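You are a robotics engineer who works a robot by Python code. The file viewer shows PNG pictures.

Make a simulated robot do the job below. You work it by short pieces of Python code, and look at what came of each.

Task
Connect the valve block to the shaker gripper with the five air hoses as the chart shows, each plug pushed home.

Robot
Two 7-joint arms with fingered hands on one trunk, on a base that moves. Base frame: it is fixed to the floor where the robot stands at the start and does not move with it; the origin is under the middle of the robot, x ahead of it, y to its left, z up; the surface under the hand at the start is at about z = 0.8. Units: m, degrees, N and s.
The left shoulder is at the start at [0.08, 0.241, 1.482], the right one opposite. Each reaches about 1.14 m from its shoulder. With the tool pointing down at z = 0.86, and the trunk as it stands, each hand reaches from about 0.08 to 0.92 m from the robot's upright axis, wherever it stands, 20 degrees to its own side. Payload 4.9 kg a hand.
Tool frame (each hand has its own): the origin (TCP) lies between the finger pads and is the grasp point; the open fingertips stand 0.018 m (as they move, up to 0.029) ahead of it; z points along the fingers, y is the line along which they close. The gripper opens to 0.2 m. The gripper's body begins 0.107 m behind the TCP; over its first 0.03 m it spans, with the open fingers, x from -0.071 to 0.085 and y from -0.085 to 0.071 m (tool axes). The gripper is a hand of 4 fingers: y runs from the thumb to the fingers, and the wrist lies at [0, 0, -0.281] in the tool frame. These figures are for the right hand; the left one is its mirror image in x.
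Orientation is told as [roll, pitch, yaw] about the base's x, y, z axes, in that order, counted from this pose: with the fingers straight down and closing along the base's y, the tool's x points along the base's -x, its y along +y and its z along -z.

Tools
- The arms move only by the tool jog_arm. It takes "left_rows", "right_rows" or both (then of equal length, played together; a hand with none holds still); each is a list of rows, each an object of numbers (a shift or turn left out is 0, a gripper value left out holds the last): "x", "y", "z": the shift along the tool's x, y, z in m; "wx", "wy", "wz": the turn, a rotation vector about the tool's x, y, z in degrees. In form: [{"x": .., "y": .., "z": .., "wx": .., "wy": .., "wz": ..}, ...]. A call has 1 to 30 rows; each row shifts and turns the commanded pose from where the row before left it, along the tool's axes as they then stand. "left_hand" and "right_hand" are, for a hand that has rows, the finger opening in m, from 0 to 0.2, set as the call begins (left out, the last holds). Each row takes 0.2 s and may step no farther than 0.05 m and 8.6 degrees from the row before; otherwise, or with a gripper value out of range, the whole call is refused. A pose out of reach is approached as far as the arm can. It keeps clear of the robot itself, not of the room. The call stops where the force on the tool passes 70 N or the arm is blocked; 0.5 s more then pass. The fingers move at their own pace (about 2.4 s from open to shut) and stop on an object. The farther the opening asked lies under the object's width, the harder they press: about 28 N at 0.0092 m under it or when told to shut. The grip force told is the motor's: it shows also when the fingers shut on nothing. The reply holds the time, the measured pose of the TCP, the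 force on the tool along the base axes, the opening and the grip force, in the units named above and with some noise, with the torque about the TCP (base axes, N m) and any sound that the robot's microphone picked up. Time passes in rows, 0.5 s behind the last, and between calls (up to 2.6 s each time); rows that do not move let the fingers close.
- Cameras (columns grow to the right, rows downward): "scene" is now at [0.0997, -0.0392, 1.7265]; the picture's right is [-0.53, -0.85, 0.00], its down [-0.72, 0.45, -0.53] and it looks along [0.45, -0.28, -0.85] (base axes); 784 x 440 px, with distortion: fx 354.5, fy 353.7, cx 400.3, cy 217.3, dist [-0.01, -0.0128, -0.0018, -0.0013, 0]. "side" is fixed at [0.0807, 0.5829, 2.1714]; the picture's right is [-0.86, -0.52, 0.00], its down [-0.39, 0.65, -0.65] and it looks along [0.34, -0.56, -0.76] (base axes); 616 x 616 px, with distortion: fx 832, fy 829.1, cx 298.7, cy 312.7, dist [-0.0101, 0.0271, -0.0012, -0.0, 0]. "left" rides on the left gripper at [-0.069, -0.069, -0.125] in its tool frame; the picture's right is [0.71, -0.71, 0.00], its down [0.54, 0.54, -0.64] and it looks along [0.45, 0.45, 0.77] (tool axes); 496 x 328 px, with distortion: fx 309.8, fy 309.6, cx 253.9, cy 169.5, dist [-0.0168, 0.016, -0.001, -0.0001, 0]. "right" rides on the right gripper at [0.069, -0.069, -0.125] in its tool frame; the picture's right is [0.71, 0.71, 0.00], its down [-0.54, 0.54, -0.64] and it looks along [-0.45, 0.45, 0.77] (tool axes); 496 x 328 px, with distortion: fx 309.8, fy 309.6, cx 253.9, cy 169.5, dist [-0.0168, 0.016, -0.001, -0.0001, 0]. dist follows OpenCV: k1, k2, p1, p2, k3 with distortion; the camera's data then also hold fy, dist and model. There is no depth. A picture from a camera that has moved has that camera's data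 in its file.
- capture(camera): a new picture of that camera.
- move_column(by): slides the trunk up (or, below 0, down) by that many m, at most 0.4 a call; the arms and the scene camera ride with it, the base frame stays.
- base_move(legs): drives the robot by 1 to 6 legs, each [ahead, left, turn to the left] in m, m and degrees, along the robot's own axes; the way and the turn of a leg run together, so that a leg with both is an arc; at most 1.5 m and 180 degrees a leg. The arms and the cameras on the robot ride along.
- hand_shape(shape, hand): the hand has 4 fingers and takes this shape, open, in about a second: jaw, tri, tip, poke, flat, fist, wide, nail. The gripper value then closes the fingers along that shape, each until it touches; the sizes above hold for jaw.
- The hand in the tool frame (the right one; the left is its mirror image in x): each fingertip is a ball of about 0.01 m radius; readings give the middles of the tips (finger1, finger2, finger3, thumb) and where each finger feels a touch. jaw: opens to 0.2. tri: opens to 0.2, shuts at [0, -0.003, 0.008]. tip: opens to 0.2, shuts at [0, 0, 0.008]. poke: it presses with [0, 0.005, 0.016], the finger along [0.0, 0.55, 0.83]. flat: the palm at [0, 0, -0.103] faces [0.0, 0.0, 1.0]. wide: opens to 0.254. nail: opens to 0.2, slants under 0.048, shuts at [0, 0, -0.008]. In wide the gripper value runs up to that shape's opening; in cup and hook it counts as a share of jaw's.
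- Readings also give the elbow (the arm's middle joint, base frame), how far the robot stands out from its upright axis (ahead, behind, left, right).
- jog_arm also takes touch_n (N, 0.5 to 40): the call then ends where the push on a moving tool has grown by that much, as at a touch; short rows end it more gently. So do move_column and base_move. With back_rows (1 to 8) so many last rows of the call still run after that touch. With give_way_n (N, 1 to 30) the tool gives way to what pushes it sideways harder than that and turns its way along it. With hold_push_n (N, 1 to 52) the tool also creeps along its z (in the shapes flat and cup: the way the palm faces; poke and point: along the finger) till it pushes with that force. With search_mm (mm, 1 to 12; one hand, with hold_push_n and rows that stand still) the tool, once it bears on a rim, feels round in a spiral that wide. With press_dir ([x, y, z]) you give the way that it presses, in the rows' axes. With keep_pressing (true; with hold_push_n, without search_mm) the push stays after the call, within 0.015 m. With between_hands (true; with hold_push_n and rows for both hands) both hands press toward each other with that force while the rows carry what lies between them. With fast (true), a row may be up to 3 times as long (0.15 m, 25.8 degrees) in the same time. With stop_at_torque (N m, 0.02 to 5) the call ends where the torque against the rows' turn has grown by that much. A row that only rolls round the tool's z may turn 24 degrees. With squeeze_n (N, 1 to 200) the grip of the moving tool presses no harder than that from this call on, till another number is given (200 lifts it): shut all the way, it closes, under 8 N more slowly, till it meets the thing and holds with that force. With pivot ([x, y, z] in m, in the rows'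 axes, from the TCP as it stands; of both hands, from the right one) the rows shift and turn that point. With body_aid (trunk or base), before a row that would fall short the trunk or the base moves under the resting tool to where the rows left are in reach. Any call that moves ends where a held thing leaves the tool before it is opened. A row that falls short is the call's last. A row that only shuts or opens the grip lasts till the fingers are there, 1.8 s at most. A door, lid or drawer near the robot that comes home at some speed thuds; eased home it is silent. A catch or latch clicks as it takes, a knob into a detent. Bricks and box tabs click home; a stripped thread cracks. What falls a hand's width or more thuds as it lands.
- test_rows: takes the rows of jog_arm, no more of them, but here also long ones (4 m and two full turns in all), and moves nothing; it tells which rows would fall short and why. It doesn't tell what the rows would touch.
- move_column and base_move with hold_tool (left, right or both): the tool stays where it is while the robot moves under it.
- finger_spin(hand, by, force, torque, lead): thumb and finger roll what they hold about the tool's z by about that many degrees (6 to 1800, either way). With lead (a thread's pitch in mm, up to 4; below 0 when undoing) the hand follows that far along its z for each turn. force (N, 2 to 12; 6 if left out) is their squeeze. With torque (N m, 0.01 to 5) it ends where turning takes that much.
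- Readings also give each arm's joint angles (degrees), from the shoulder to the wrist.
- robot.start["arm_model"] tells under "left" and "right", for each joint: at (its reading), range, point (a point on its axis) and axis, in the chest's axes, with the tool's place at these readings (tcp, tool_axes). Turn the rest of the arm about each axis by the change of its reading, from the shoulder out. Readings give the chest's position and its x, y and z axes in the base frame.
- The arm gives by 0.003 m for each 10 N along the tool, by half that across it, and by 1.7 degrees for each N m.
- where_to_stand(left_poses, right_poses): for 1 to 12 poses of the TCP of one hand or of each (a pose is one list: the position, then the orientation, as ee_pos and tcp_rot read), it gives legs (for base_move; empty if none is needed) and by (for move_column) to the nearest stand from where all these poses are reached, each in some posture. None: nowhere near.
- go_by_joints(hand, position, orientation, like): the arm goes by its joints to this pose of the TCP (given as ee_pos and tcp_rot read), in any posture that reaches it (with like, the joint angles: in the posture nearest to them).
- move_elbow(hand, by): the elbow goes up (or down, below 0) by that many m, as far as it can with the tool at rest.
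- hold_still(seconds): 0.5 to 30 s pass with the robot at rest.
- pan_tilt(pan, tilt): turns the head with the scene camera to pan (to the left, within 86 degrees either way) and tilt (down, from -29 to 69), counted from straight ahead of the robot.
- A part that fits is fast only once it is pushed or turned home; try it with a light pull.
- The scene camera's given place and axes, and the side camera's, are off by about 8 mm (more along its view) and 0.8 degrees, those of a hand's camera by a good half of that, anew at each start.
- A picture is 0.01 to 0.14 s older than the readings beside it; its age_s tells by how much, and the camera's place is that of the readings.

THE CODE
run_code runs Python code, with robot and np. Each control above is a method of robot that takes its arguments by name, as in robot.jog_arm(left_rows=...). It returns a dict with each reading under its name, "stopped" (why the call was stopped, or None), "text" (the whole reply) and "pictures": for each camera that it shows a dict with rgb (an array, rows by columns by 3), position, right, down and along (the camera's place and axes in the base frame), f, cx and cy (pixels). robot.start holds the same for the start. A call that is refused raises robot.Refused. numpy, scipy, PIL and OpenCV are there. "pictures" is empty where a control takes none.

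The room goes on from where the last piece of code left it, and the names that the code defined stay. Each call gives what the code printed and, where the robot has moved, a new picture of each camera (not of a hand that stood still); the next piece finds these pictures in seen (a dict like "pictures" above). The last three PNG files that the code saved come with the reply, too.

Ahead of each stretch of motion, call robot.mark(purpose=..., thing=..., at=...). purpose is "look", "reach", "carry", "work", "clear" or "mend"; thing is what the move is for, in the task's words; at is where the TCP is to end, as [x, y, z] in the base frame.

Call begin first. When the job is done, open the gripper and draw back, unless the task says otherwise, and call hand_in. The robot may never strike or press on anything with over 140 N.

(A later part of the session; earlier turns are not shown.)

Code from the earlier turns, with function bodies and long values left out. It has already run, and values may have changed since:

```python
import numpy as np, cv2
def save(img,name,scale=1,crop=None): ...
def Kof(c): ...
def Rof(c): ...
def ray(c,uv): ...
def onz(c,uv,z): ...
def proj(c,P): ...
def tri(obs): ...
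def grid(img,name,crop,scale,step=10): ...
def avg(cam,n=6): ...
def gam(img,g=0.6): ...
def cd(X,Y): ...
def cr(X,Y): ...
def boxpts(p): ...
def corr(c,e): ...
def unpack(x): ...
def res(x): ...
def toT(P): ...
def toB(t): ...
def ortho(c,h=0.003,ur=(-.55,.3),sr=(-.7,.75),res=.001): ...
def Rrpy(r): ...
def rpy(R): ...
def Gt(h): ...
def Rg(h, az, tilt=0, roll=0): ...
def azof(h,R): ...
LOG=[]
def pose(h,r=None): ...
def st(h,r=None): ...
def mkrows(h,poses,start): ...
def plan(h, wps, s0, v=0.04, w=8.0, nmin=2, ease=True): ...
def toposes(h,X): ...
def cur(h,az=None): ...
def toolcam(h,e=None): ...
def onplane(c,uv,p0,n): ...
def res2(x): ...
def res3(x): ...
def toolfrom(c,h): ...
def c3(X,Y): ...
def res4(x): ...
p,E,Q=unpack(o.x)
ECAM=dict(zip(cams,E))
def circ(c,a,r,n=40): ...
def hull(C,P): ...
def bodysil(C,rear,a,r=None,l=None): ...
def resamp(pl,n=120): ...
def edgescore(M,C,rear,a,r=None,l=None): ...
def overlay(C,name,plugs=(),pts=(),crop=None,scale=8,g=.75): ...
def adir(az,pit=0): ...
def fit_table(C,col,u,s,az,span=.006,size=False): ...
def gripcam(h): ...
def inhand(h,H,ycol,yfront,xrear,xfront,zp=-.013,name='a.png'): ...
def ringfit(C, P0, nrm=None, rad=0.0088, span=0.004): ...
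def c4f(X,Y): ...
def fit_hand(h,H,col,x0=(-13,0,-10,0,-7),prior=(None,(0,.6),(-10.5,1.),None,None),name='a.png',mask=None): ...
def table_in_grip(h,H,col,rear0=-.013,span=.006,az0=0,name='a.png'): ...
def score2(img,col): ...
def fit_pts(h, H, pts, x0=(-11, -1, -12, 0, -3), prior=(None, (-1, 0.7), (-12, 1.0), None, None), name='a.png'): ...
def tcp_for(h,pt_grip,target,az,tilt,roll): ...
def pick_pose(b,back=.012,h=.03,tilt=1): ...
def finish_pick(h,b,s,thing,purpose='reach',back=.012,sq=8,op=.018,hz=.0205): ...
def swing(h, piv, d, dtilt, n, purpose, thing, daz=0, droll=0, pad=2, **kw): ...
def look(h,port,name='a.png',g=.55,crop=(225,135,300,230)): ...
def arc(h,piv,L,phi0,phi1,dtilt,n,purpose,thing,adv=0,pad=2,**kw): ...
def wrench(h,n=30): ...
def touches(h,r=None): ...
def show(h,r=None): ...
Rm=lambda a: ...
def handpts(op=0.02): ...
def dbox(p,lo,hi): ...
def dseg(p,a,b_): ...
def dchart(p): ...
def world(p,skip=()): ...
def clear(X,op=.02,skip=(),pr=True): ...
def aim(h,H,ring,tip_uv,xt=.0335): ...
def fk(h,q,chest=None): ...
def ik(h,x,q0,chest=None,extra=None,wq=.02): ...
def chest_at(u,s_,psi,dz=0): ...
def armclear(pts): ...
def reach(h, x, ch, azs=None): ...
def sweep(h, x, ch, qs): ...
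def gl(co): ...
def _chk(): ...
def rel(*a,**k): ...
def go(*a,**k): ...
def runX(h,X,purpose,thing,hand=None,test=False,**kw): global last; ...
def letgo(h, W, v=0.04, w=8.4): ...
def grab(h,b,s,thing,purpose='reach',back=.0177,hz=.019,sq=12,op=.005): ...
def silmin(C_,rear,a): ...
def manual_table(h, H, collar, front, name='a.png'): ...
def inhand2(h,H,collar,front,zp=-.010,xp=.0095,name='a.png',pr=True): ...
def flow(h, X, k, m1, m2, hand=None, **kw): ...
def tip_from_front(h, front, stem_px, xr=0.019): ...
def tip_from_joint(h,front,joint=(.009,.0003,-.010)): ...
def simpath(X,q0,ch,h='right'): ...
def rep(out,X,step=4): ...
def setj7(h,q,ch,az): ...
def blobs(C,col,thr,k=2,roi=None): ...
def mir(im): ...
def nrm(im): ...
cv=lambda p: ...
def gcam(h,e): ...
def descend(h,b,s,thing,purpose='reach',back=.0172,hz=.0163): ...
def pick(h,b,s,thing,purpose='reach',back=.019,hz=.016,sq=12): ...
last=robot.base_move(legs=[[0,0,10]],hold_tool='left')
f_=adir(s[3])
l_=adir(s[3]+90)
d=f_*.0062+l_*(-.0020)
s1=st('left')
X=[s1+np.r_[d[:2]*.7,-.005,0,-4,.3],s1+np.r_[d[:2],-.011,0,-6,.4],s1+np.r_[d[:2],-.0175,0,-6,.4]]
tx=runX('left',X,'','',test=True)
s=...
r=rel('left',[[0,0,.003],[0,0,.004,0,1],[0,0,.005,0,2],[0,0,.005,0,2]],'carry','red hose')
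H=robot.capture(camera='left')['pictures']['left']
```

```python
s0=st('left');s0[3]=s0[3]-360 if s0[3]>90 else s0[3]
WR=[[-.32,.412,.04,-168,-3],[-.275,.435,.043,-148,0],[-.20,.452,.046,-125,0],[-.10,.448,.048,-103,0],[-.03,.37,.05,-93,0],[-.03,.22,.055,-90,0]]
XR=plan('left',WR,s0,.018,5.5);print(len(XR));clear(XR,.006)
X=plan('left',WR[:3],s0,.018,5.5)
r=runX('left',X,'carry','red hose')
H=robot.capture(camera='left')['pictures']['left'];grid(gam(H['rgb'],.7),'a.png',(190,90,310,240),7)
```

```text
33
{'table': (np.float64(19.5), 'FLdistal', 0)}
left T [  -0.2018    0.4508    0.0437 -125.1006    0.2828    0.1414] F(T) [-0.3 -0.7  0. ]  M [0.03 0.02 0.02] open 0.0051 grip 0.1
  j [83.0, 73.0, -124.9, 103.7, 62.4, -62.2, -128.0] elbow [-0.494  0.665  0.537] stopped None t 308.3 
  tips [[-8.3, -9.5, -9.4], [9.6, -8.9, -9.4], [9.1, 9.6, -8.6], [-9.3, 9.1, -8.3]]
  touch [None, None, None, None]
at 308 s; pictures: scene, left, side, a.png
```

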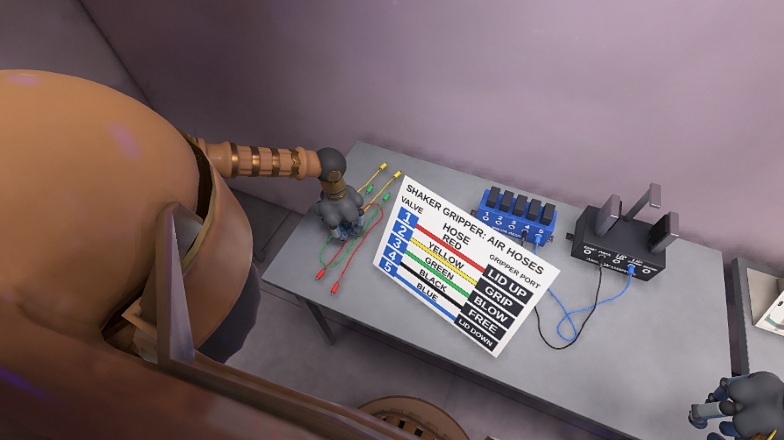

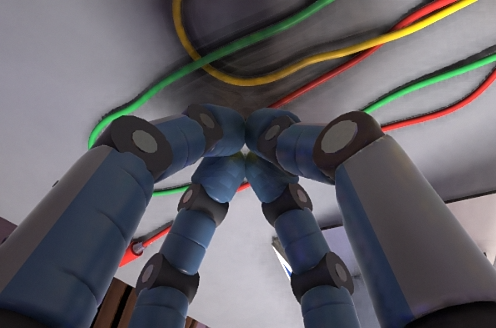

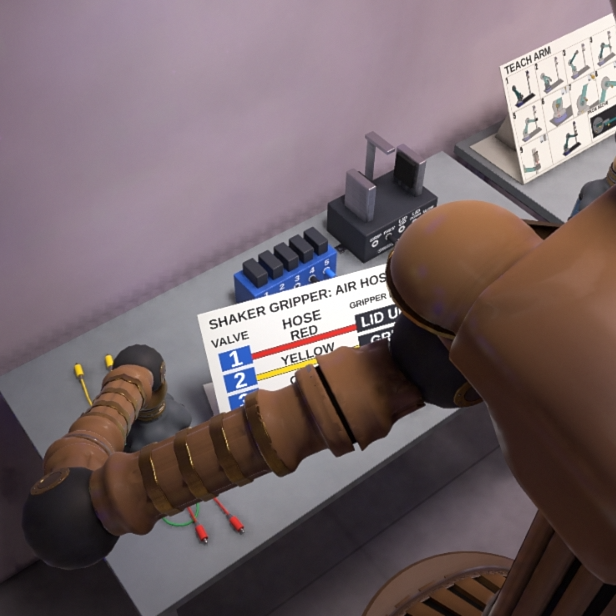

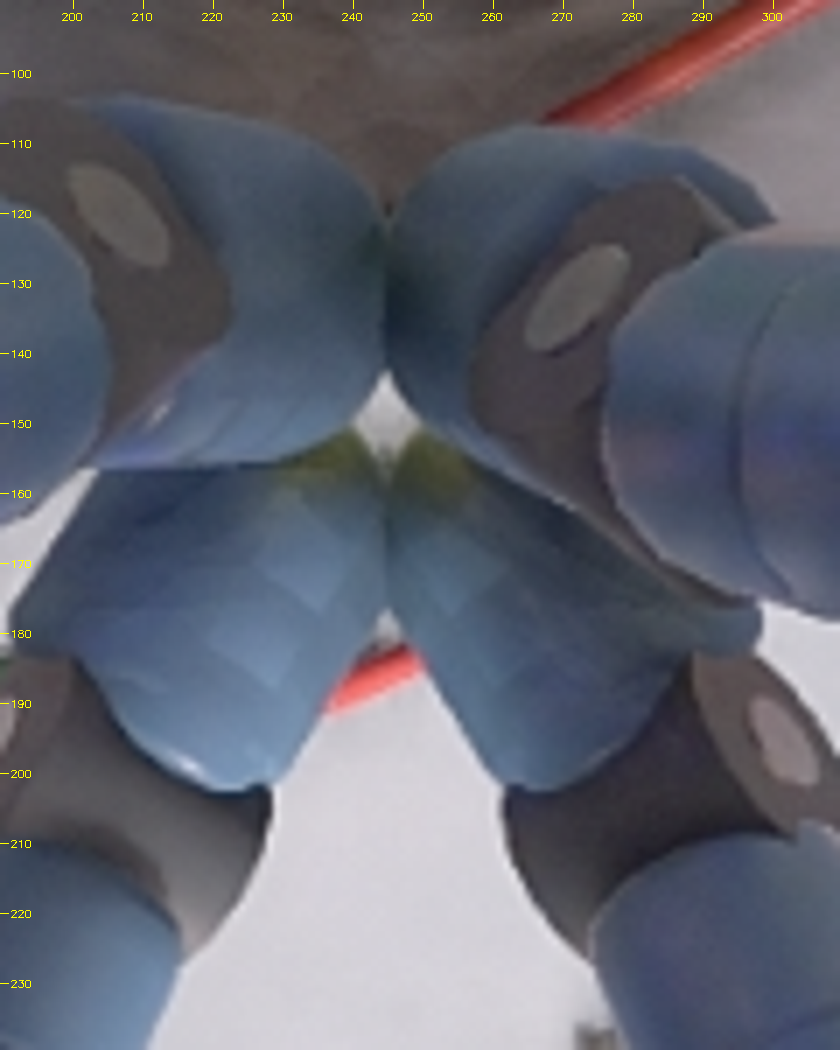

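```python
print([k for k in robot.start if k not in last])
for tilt in (0,5,10,15,20):
    for nm,tipu in (('pre',-.010),('seated',.007)):
        x=tcp_for('left',[.0442,0,-.0115],toT(Q['v1'])+[tipu,0,0],0,tilt,0)
        if nm=='seated': x=tcp_for('left',[.0147,0,-.0115],toT(Q['v1'])+[-.0215,0,0],0,tilt,0)
        o_=clear(np.array(x),.02,pr=False);print(tilt,nm,np.round(x[:3],4),{k:(round(v[0]*1e3,1),v[1]) for k,v in o_.items() if k in('valve','chart')})
cs,_=avg('side',6);Cs=corr(cs,ECAM['side']);bs=fit_table(Cs,'red',-.352,.401,180,span=.006)
```

```text
['arm_model']
0 pre [-0.0556  0.0747  0.0621] {'valve': (np.float64(8.2), 'FRmiddle'), 'chart': (np.float64(23.9), 'cam')}
0 seated [-0.0376  0.0747  0.0621] {'valve': (np.float64(-7.3), 'FRmiddle'), 'chart': (np.float64(39.0), 'cam')}
5 pre [-0.0564  0.0747  0.0582] {'valve': (np.float64(11.7), 'FRmiddle'), 'chart': (np.float64(20.2), 'cam')}
5 seated [-0.0385  0.0747  0.0608] {'valve': (np.float64(-3.8), 'FRmiddle'), 'chart': (np.float64(34.0), 'cam')}
10 pre [-0.0569  0.0747  0.0543] {'valve': (np.float64(15.3), 'FRmiddle'), 'chart': (np.float64(18.1), 'cam')}
10 seated [-0.0393  0.0747  0.0594] {'valve': (np.float64(-0.0), 'FRmiddle'), 'chart': (np.float64(30.4), 'cam')}
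15 pre [-0.057   0.0747  0.0503] {'valve': (np.float64(18.9), 'FRmiddle'), 'chart': (np.float64(17.6), 'cam')}
15 seated [-0.04    0.0747  0.0579] {'valve': (np.float64(3.8), 'FRmiddle'), 'chart': (np.float64(28.1), 'cam')}
20 pre [-0.0568  0.0747  0.0463] {'valve': (np.float64(22.4), 'FRmiddle'), 'chart': (np.float64(-1.5), 'neck')}
20 seated [-0.0406  0.0747  0.0564] {'valve': (np.float64(7.5), 'FRmiddle'), 'chart': (np.float64(16.8), 'neck')}
plug rear u,s,az [-352.74  404.55  185.  ] score 0.22
at 308 s; pictures: none, as the robot has not moved
```

```python
t=np.array([bs[0]-.001,bs[1]-.0005,0])-adir(bs[2])*.013
s0=st('left');X=plan('left',[[-.28,.425,.05,-155],[t[0],t[1],.04,bs[2]-360]],s0,.035,8);clear(X,.031)
r=runX('left',X,'mend','red hose',hand=.032,squeeze_n=7)
H,_=avg('left',5);b,c,s=table_in_grip('left',H,'red',rear0=.013,span=.006)
```

```text
{'table': (np.float64(23.0), 'FLdistal', 8)}
left T [  -0.3392    0.4072    0.0402 -174.9997   -0.0707    0.2121] F(T) [ 0.4  1.  -0.3]  M [-0.05 -0.02  0.02] open 0.0311 grip 0.0
  j [84.3, 80.4, -142.1, 121.5, 47.7, -54.5, -154.9] elbow [-0.508  0.686  0.581] stopped None t 310.6 
  tips [[-17.9, -18.6, -7.7], [18.0, -17.1, -7.9], [18.0, 18.7, -8.6], [-18.7, 18.7, -7.5]]
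  touch [None, None, None, None]
plug rear u,s,az [-354.14  404.03 -177.24] score 0.187
tool [  -0.3398    0.4082    0.0408 -174.9266   -0.0147    0.105 ] centre in grip frame [ 27.7   2.3 -31.8] yaw -2.3
at 311 s; pictures: scene, left, side, a.png
```

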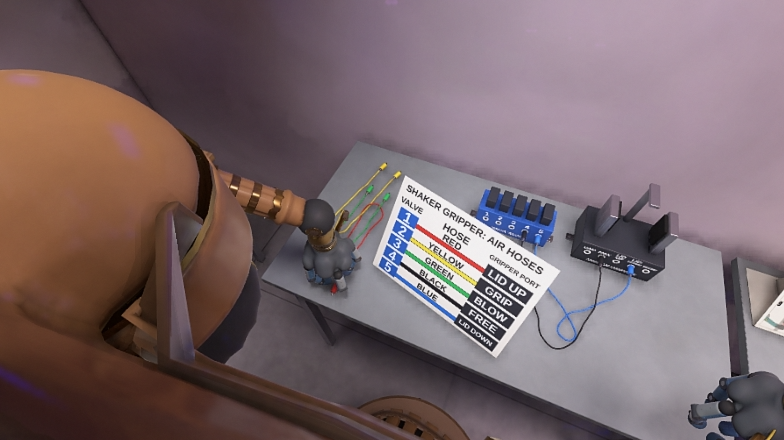

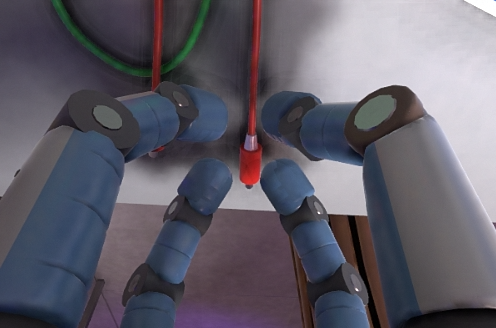

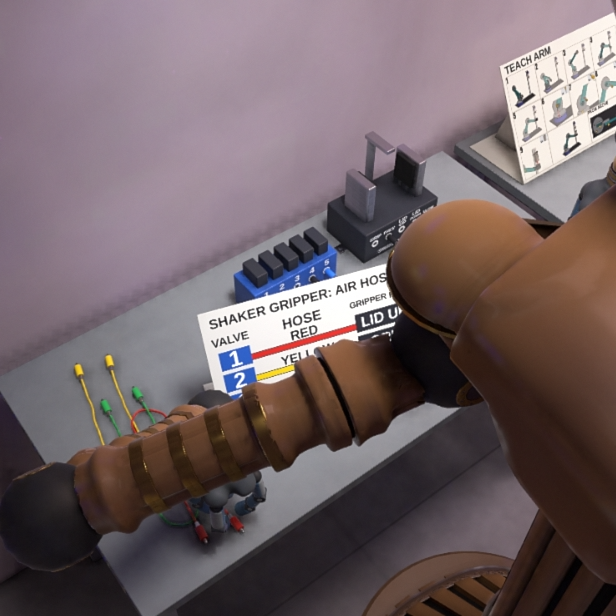

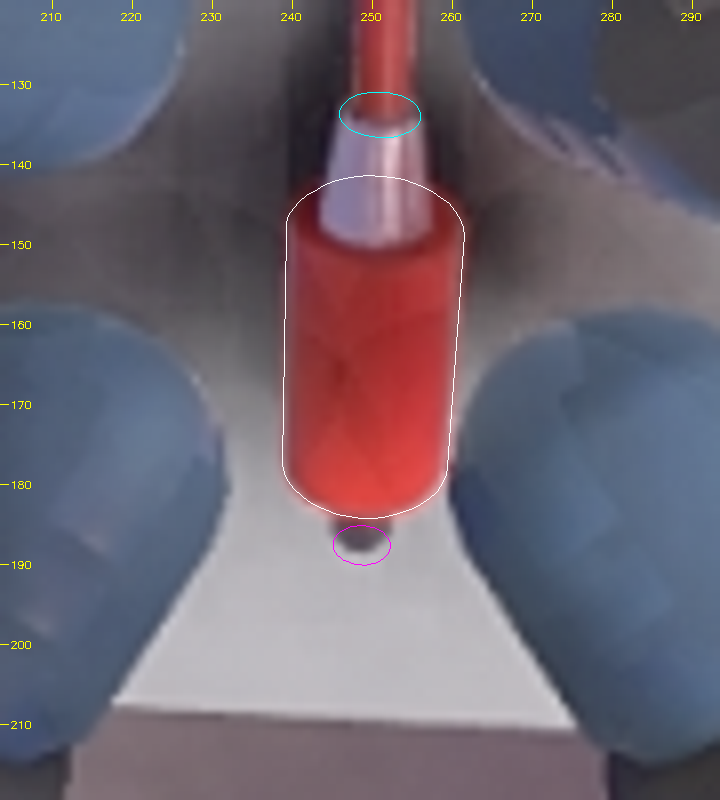

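```python
descend('left',b,s,'red hose','mend',back=.0112,hz=.0188)
r=rel('left',[[0,0,0]]*3,'mend','red hose',hand=0.,squeeze_n=7)
if r['left_opening']>.012 and not r['stopped']:
    r=rel('left',[[0,0,.003],[0,0,.006],[0,0,.007],[0,0,.005]],'carry','red hose')
H=robot.capture(camera='left')['pictures']['left'];grid(gam(H['rgb'],.7),'a.png',(190,90,310,240),7)
```

```text
left T [  -0.3425    0.404     0.0198 -177.101    -0.3536   -0.495 ] F(T) [ 0.  -0.1  1.2]  M [-0.05  0.02  0.05] open 0.0316 grip 0.1
  j [83.2, 79.2, -143.5, 120.4, 45.6, -54.4, -155.3] elbow [-0.501  0.681  0.566] stopped None t 311.4 
  tips [[-17.9, -18.6, -7.7], [18.0, -17.1, -7.9], [19.4, 17.9, -8.3], [-17.8, 17.3, -7.7]]
  touch [None, None, [13.0, 19.7, -18.2], [-15.1, 23.5, -19.6]]
left T [  -0.3416    0.4046    0.0204 -177.1021   -0.495    -0.495 ] F(T) [-0.4  0.2  3.6] mean M [ 0.04 -0.08 -0.05] open 0.0086 grip 0.1
  j [83.2, 79.3, -143.4, 120.4, 45.5, -54.4, -155.2] elbow [-0.502  0.682  0.566] stopped None t 312.5 
  tips [[-9.4, -9.3, -9.1], [15.0, -15.3, -9.2], [15.1, 16.0, -8.7], [-8.8, 8.2, -9.1]]
  touch [[-10.1, -7.1, -21.3], None, None, [-5.2, 12.4, -19.6]]
at 313 s; pictures: scene, left, side, a.png
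```

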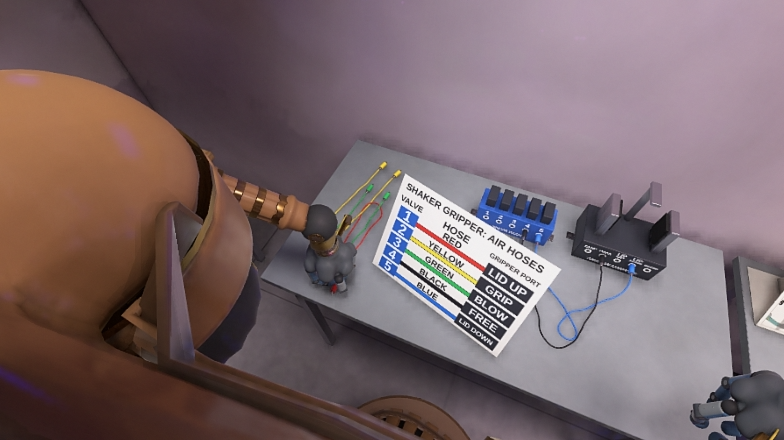

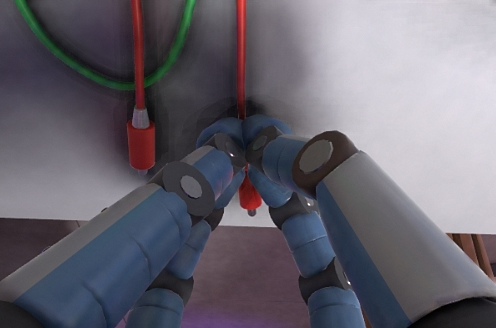

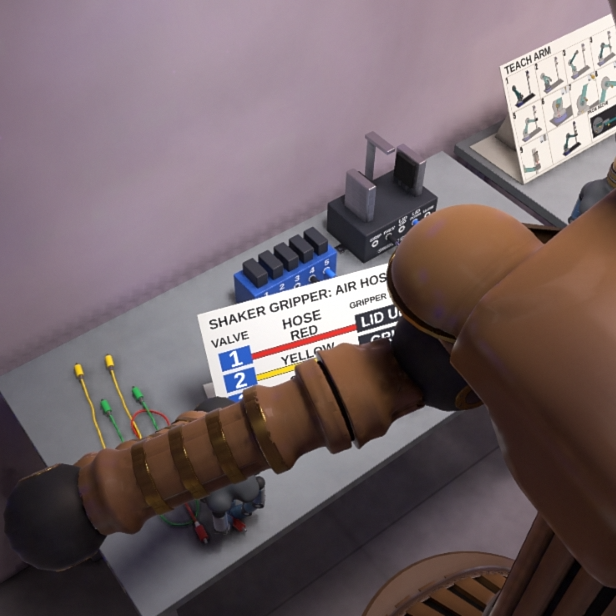

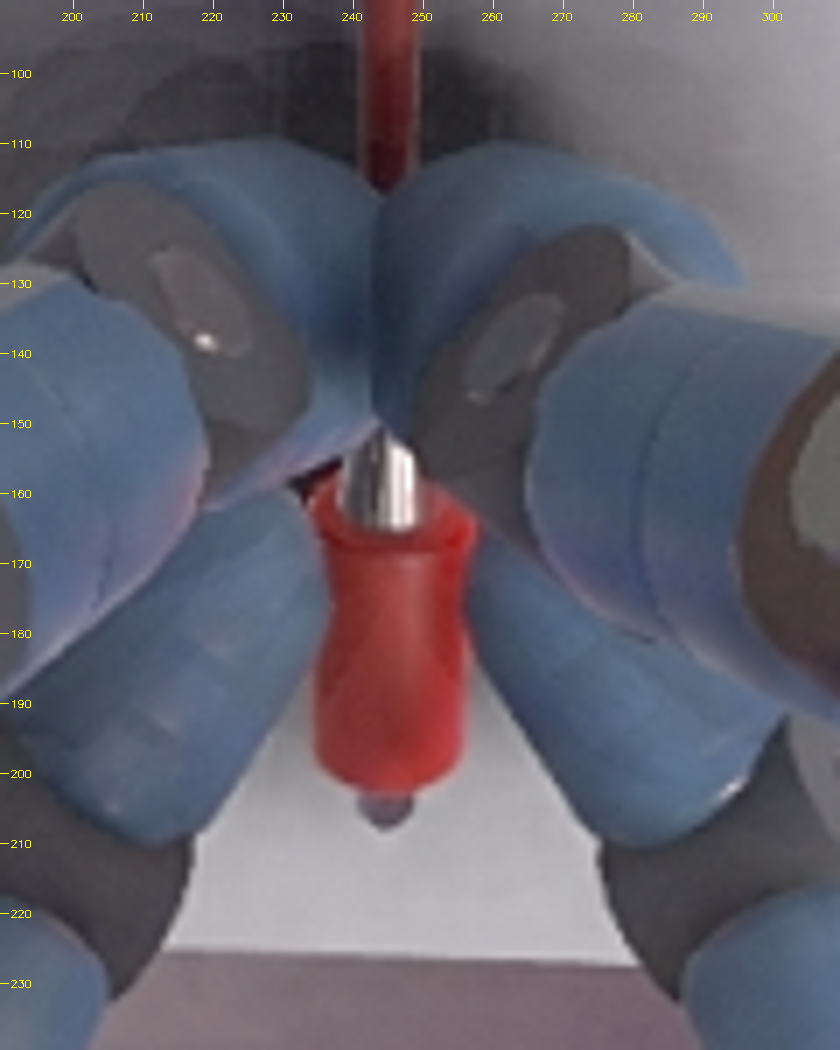

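```python
last=robot.hold_still(seconds=.5);LOG.append(last);show('left')
H=robot.capture(camera='left')['pictures']['left'];grid(gam(H['rgb'],.7),'a.png',(190,90,310,240),7)
```

```text
left T [  -0.3429    0.404     0.0219 -177.2028   -0.5657   -0.5657] F(T) [ 2.4  1.3 10.8] mean M [ 0.04 -0.1  -0.01] open 0.0002 grip 7.0
  j [83.3, 79.4, -143.4, 120.7, 45.3, -54.5, -155.1] elbow [-0.502  0.682  0.566] stopped None t 313.9 
  tips [[-2.6, -5.2, -11.2], [12.3, -10.7, -6.4], [9.1, 10.1, -5.4], [-5.3, 5.4, -9.1]]
  touch [None, None, None, None]
at 314 s; pictures: scene, side, a.png
```

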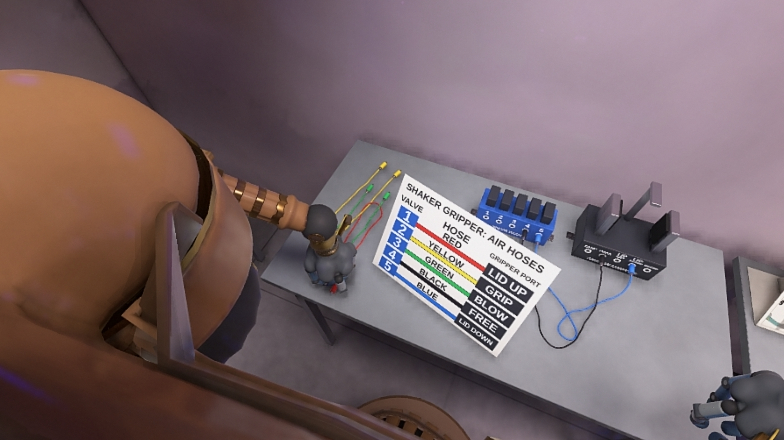

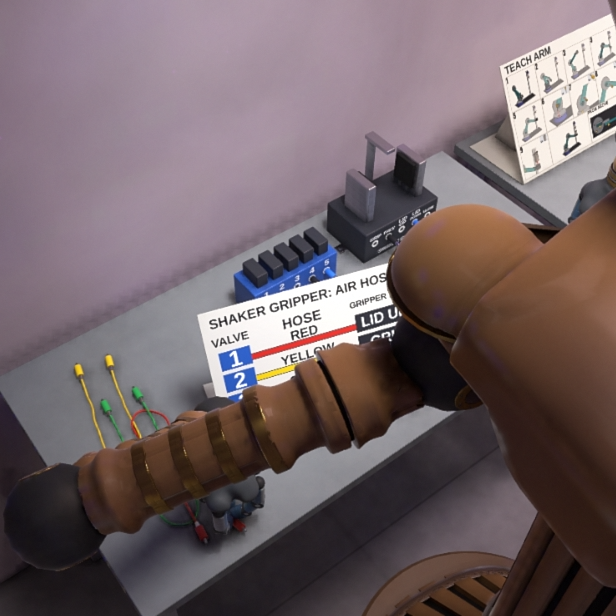

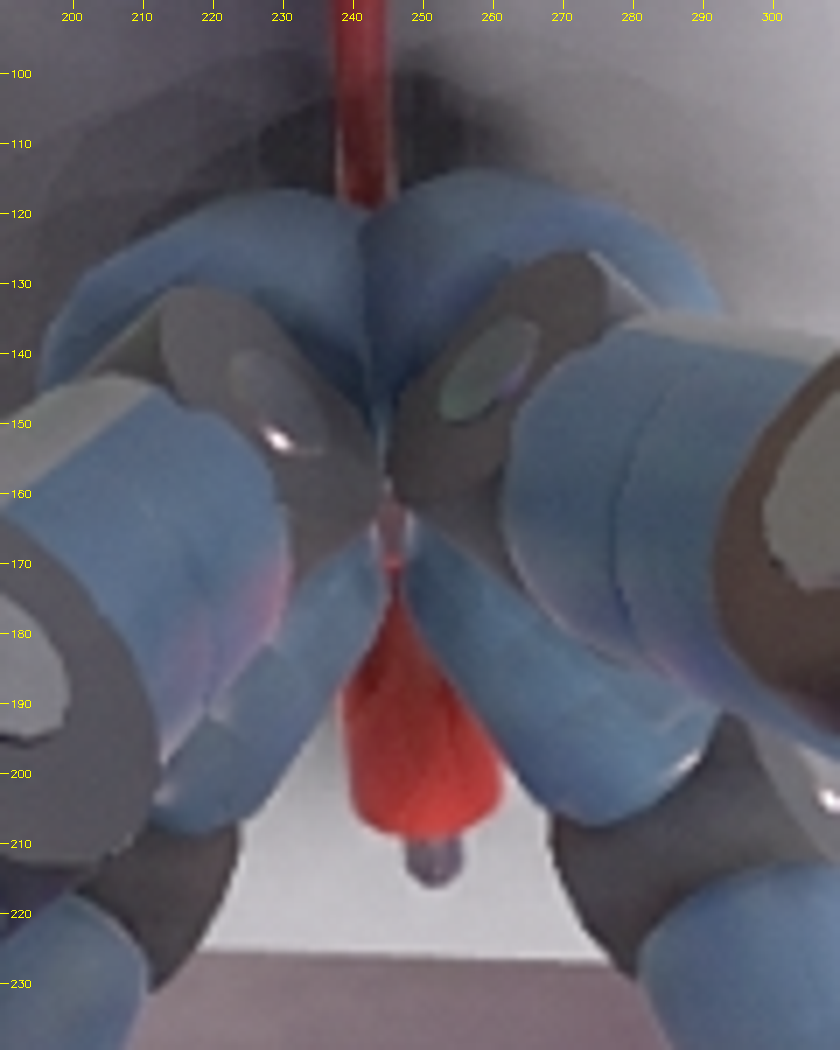

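```python
r=rel('left',[[0,0,.004],[0,0,.007],[0,0,.007]],'carry','red hose')
H=robot.capture(camera='left')['pictures']['left'];grid(gam(H['rgb'],.7),'a.png',(190,90,310,240),7)
```

```text
left T [  -0.3441    0.4056    0.0377 -177.1007   -0.3536   -0.6364] F(T) [ 0.3 -0.5 -0.6]  M [ 0.01 -0.01  0.  ] open 0.0002 grip 6.3
  j [83.4, 81.2, -142.8, 122.5, 46.6, -54.7, -154.9] elbow [-0.499  0.686  0.583] stopped None t 315.0 
  tips [[-2.6, -5.2, -11.2], [11.1, -9.7, -6.2], [10.0, 9.8, -6.4], [-5.3, 5.4, -9.1]]
  touch [None, None, None, None]
at 315 s; pictures: scene, left, side, a.png
```

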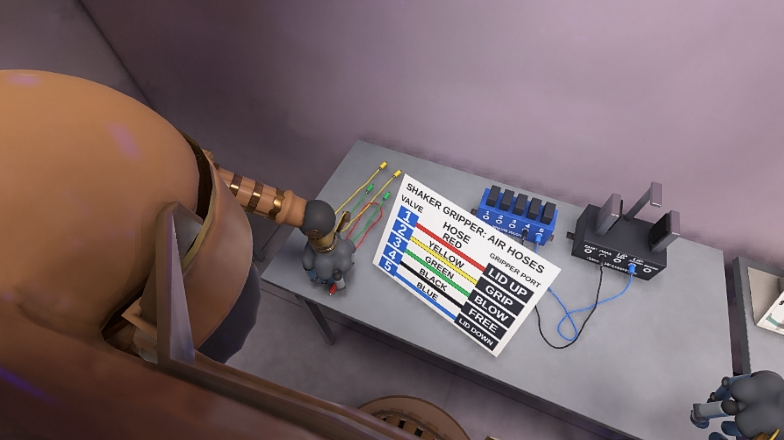

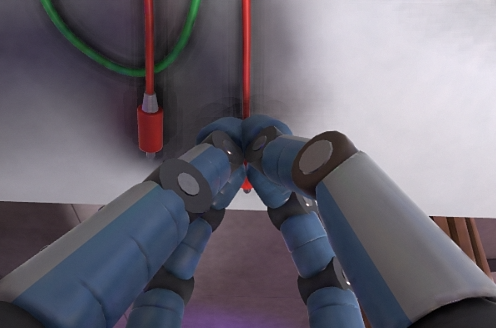

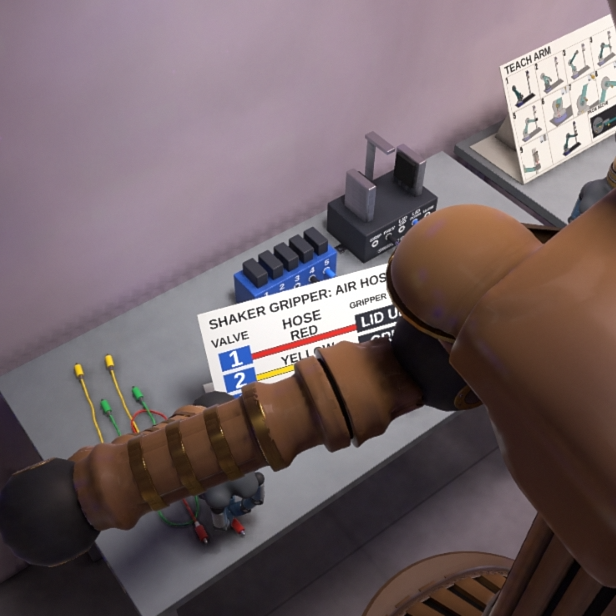

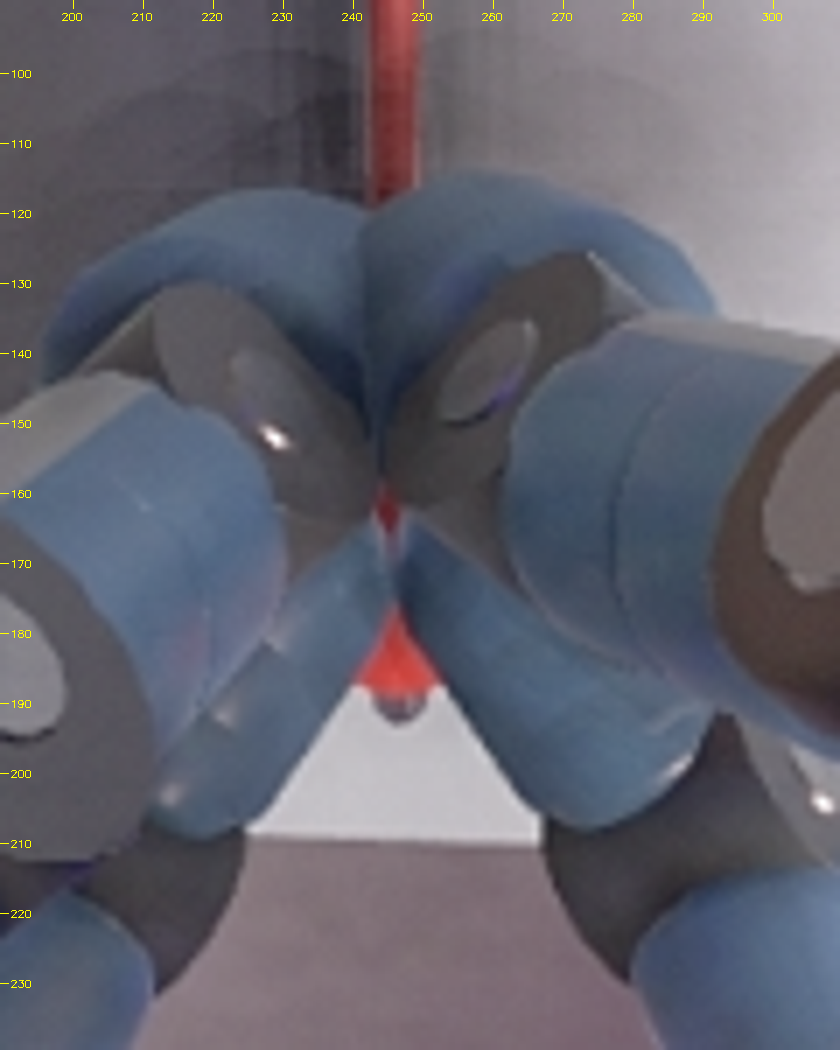

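```python
rel('left',[[0,0,0,0,.2,.3],[0,0,0,0,.2,.3]],'mend','red hose',hand=.032)
H,_=avg('left',5);b,c,s=table_in_grip('left',H,'red',rear0=.014,span=.006)
```

```text
left T [  -0.3438    0.4041    0.0374 -177.        0.0707    0.2121] F(T) [ 0.2 -0.2 -0.2]  M [-0.01  0.01 -0.04] open 0.0312 grip 0.0
  j [83.9, 80.9, -142.4, 122.1, 47.6, -54.4, -156.2] elbow [-0.502  0.687  0.58 ] stopped None t 315.9 
  tips [[-18.0, -17.9, -8.2], [18.0, -17.3, -8.2], [17.6, 17.7, -7.8], [-17.9, 17.3, -8.0]]
  touch [None, None, None, None]
plug rear u,s,az [-357.96  404.53 -178.05] score 0.186
tool [  -0.3428    0.4047    0.0365 -177.1109    0.1182    0.1517] centre in grip frame [ 28.1  -0.9 -27.6] yaw -0.9
at 316 s; pictures: scene, left, side, a.png
```

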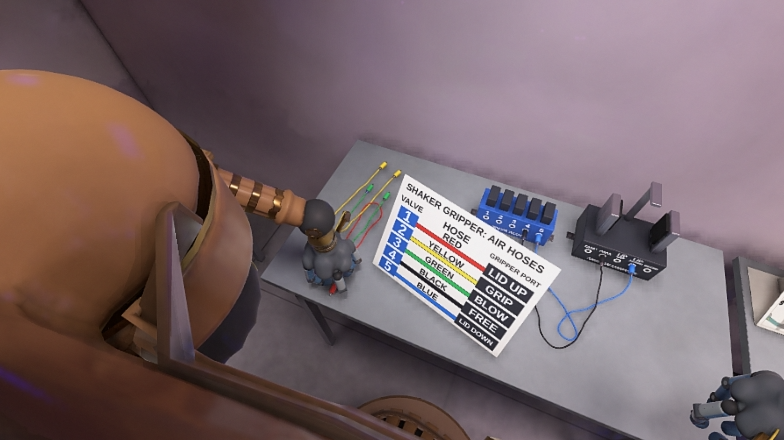

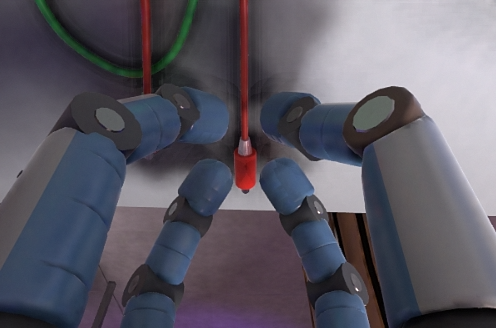

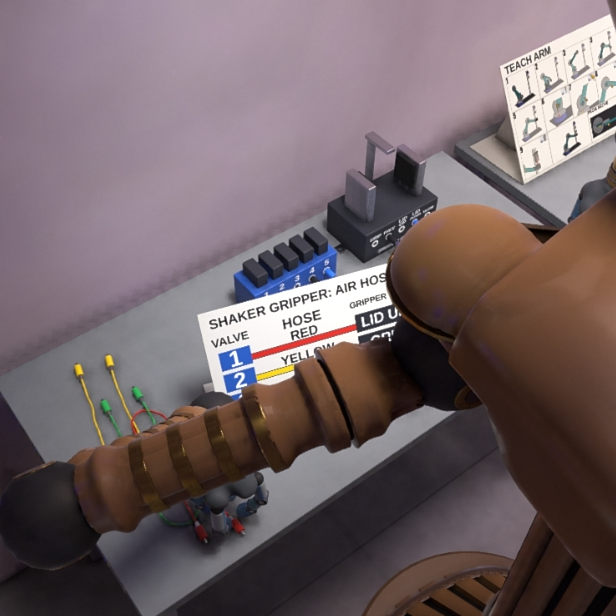

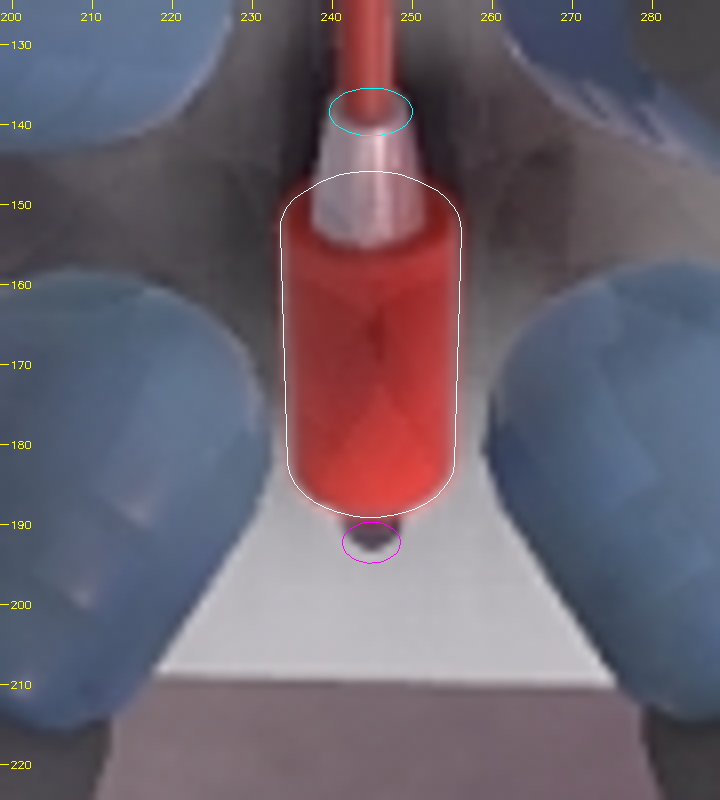

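```python
s[2]=.037
descend('left',b,s,'red hose','mend',back=.0108,hz=.0183)
r=rel('left',[[0,0,0]]*3,'mend','red hose',hand=.017,squeeze_n=7)
if r['left_gripper_force']>2 and not r['stopped']:
    r=rel('left',[[0,0,.003],[0,0,.006],[0,0,.007],[0,0,.005]],'carry','red hose')
H=robot.capture(camera='left')['pictures']['left'];grid(gam(H['rgb'],.7),'a.png',(190,90,310,240),7)
```

```text
left T [  -0.3466    0.4041    0.0187 -178.        0.0707    0.2121] F(T) [0.4 0.6 2.3]  M [ 0.01 -0.04 -0.01] open 0.0321 grip 0.0
  j [83.4, 79.5, -143.8, 120.3, 46.2, -53.5, -156.6] elbow [-0.499  0.681  0.57 ] stopped None t 316.9 
  tips [[-17.4, -18.2, -8.9], [17.8, -18.7, -7.8], [17.6, 17.7, -7.8], [-19.0, 18.7, -7.4]]
  touch [[-18.0, -14.8, -19.2], None, [15.6, 16.7, -19.0], [-19.9, 17.6, -19.6]]
left T [  -0.3475    0.4044    0.0175 -178.0004    0.2121    0.2121] F(T) [-0.1 -0.1  1.9] mean M [0.03 0.01 0.01] open 0.023 grip 7.2
  j [83.4, 79.4, -143.9, 120.2, 46.3, -53.4, -156.6] elbow [-0.503  0.679  0.568] stopped None t 318.0 
  tips [[-9.3, -9.6, -4.2], [9.8, -13.8, -6.1], [9.1, 13.6, -6.0], [-10.0, 10.5, -5.2]]
  touch [[-3.6, -3.2, -7.7], [9.8, -7.1, -7.8], [9.1, 6.2, -7.9], None]
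left T [  -0.347     0.4042    0.0394 -178.0002    0.1414    0.1414] F(T) [-0.2  0.7 -1. ]  M [-0.01  0.02 -0.01] open 0.0196 grip 7.2
  j [83.4, 81.7, -142.9, 122.8, 47.4, -54.1, -156.0] elbow [-0.502  0.685  0.584] stopped None t 319.5 
  tips [[-8.6, -8.8, -3.3], [9.8, -13.8, -6.1], [9.1, 13.6, -6.0], [-9.8, 9.5, -5.2]]
  touch [[-5.6, -2.9, -8.4], [10.7, -7.0, -7.9], [7.9, 6.5, -7.8], [-4.9, 5.0, -6.1]]
at 320 s; pictures: scene, left, side, a.png
```

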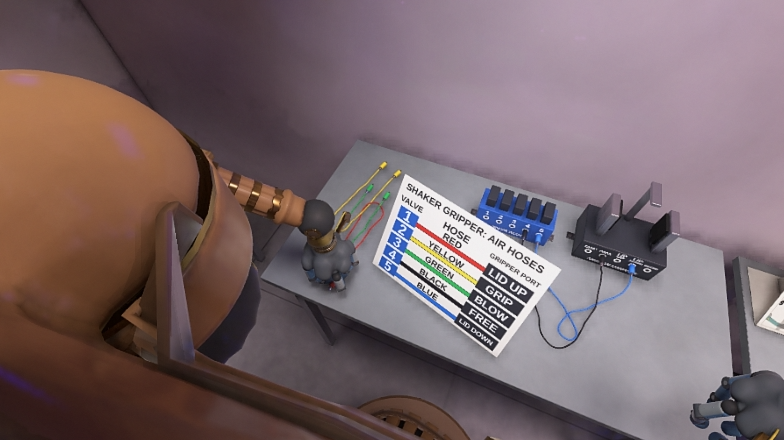

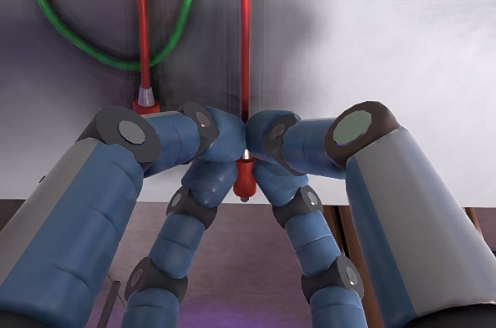

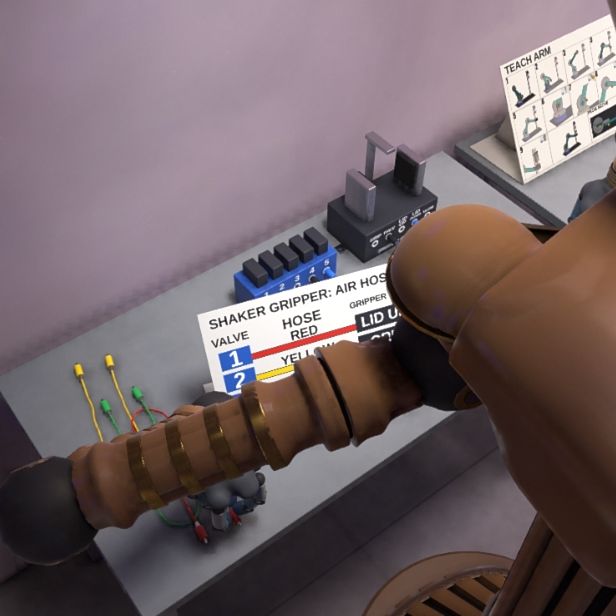

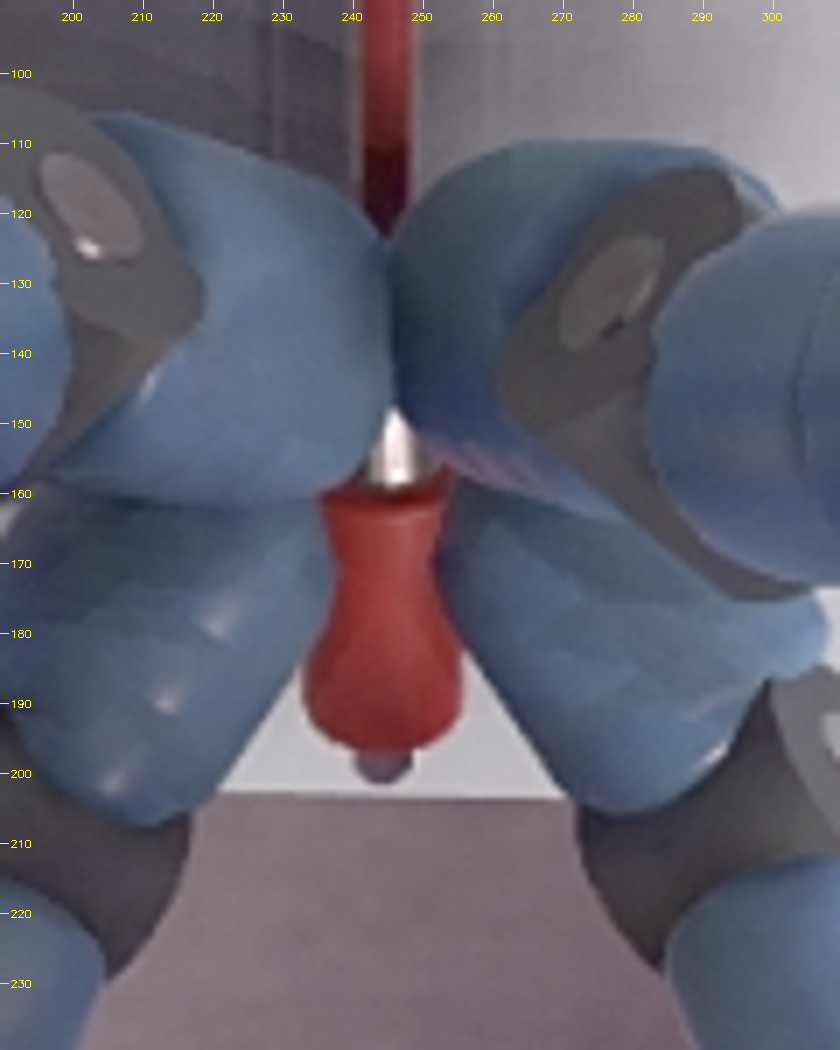

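```python
s0=st('left');s0[3]=s0[3]-360 if s0[3]>90 else s0[3]
WR=[[-.32,.416,.045,-166],[-.27,.44,.05,-146],[-.19,.455,.05,-123],[-.09,.448,.05,-102],[-.025,.37,.05,-92],[-.03,.25,.04,-85],[-.03,.215,.03,-80]]
XR=plan('left',WR,s0,.024,6.5);print(len(XR));clear(XR,.02)
r=runX('left',XR,'carry','red hose',hand=.008,squeeze_n=7)
H=robot.capture(camera='left')['pictures']['left'];grid(gam(H['rgb'],.7),'a.png',(190,90,310,240),7)
```

```text
26
{'table': (np.float64(13.0), 'FLdistal', 25)}
left T [ -0.0315   0.2142   0.0293 -80.3986  -0.0707   0.495 ] F(T) [ 0.8 -0.6  0.2]  M [ 0.04  0.01 -0.02] open 0.0196 grip 6.7
  j [48.2, 61.7, -105.5, 80.2, 62.9, -71.4, -76.0] elbow [-0.318  0.485  0.463] stopped None t 326.3 
  tips [[-8.6, -8.8, -3.3], [9.3, -13.5, -6.7], [9.1, 13.6, -6.0], [-9.8, 9.5, -5.2]]
  touch [[-5.0, -3.7, -6.5], [8.3, -7.0, -7.7], [8.3, 6.6, -7.5], None]
at 326 s; pictures: scene, left, side, a.png
```

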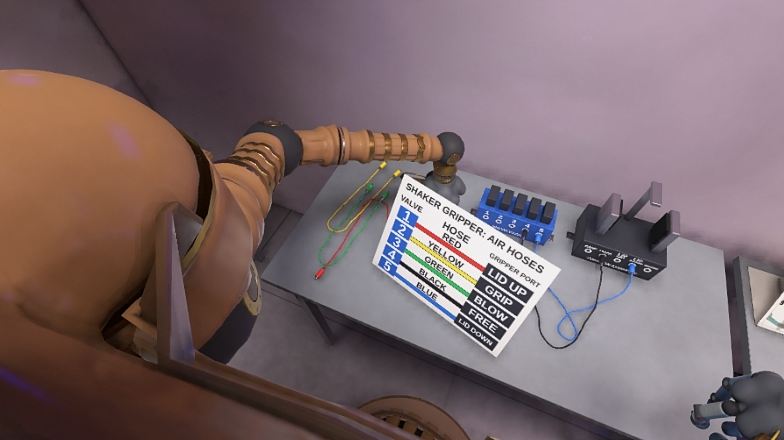

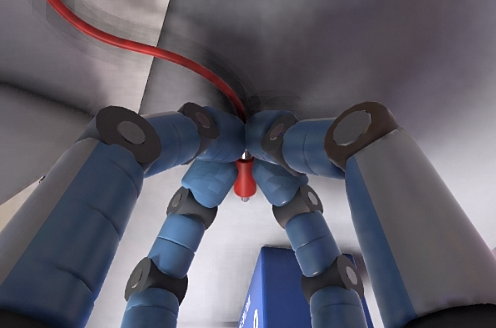

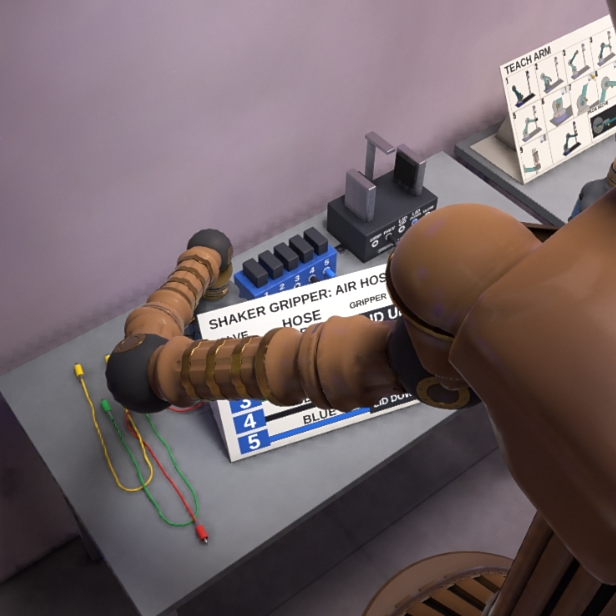

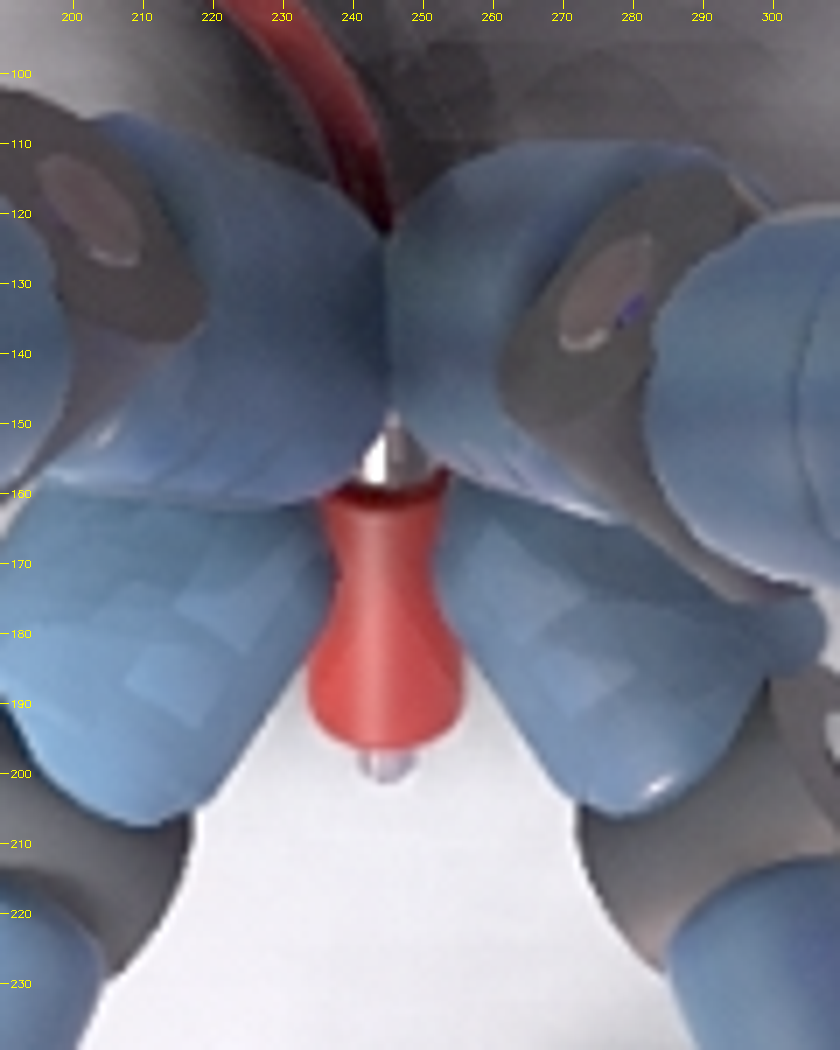

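```python
H,_=avg('left',3)
rear,a,tipg=inhand2('left',H,(245.6,159.2),(244.3,196.5),zp=-.0083,xp=.009)
grid(gam(H['rgb'],.8),'b.png',(110,170,390,320),5)
for tilt in (8,12,15):
    x=tcp_for('left',tipg,toT(Q['v1'])+[-.009,0,0],0,tilt,0);o_=clear(np.array(x),.02,pr=False);print(tilt,np.round(x[:3],4),{k:(round(v[0]*1e3,1),v[1]) for k,v in o_.items() if k in('valve','chart')})
xp=tcp_for('left',tipg,toT(Q['v1'])+[-.009,0,0],0,12,0)
W=[[-.048,.17,.055,-74,0],[-.060,.115,.064,-48,3],[-.058,.085,.058,-18,8],xp]
X=plan('left',W,st('left'),.02,6);print(len(X));clear(X,.02)
out=simpath(X,last['left_joint angles'],None,'left');rep(out,X,4)
```

```text
in hand: rear [ 2.2  0.3 -8.4] yaw,pitch [-2.6  0.7] tip [37.2 -1.3 -8. ] tip px [243.9 199.6]
8 [-0.0483  0.076   0.0533] {'valve': (np.float64(5.0), 'FRmiddle'), 'chart': (np.float64(26.8), 'cam')}
12 [-0.0484  0.076   0.0507] {'valve': (np.float64(7.9), 'FRmiddle'), 'chart': (np.float64(25.6), 'cam')}
15 [-0.0483  0.076   0.0487] {'valve': (np.float64(10.0), 'FRmiddle'), 'chart': (np.float64(25.3), 'cam')}
18
{'valve': (np.float64(4.9), 'FLmiddle', 9), 'chart': (np.float64(9.0), 'cam', 11), 'table': (np.float64(16.3), 'FRdistal', 0)}
0 [ -0.03   0.21   0.03 -79.98] [  47.   62. -105.   80.   63.  -72.  -75.] err 0.0 0.0 elbow [-0.31  0.48  0.46] clr 0.039
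4 [ -0.05   0.15   0.06 -66.43] [  44.   60. -102.   85.   61.  -76.  -55.] err 0.0 0.0 elbow [-0.31  0.46  0.45] clr 0.056
8 [ -0.06   0.11   0.06 -43.6 ] [ 44.  56. -98.  87.  55. -78. -31.] err 0.0 0.0 elbow [-0.32  0.45  0.43] clr 0.051
12 [ -0.06   0.09   0.06 -20.89] [ 43.  51. -95.  89.  46. -79.  -7.] err 0.0 0.0 elbow [-0.33  0.43  0.4 ] clr 0.038
16 [-0.05  0.08  0.05 -1.6 ] [ 42.  47. -93.  89.  37. -81.  13.] err 0.0 0.0 elbow [-0.35  0.41  0.38] clr 0.024
17 [-0.05  0.08  0.05  0.  ] [ 42.  46. -92.  89.  36. -81.  14.] err 0.0 0.0 elbow [-0.35  0.41  0.37] clr 0.023
at 326 s; pictures: a.png, b.png
```

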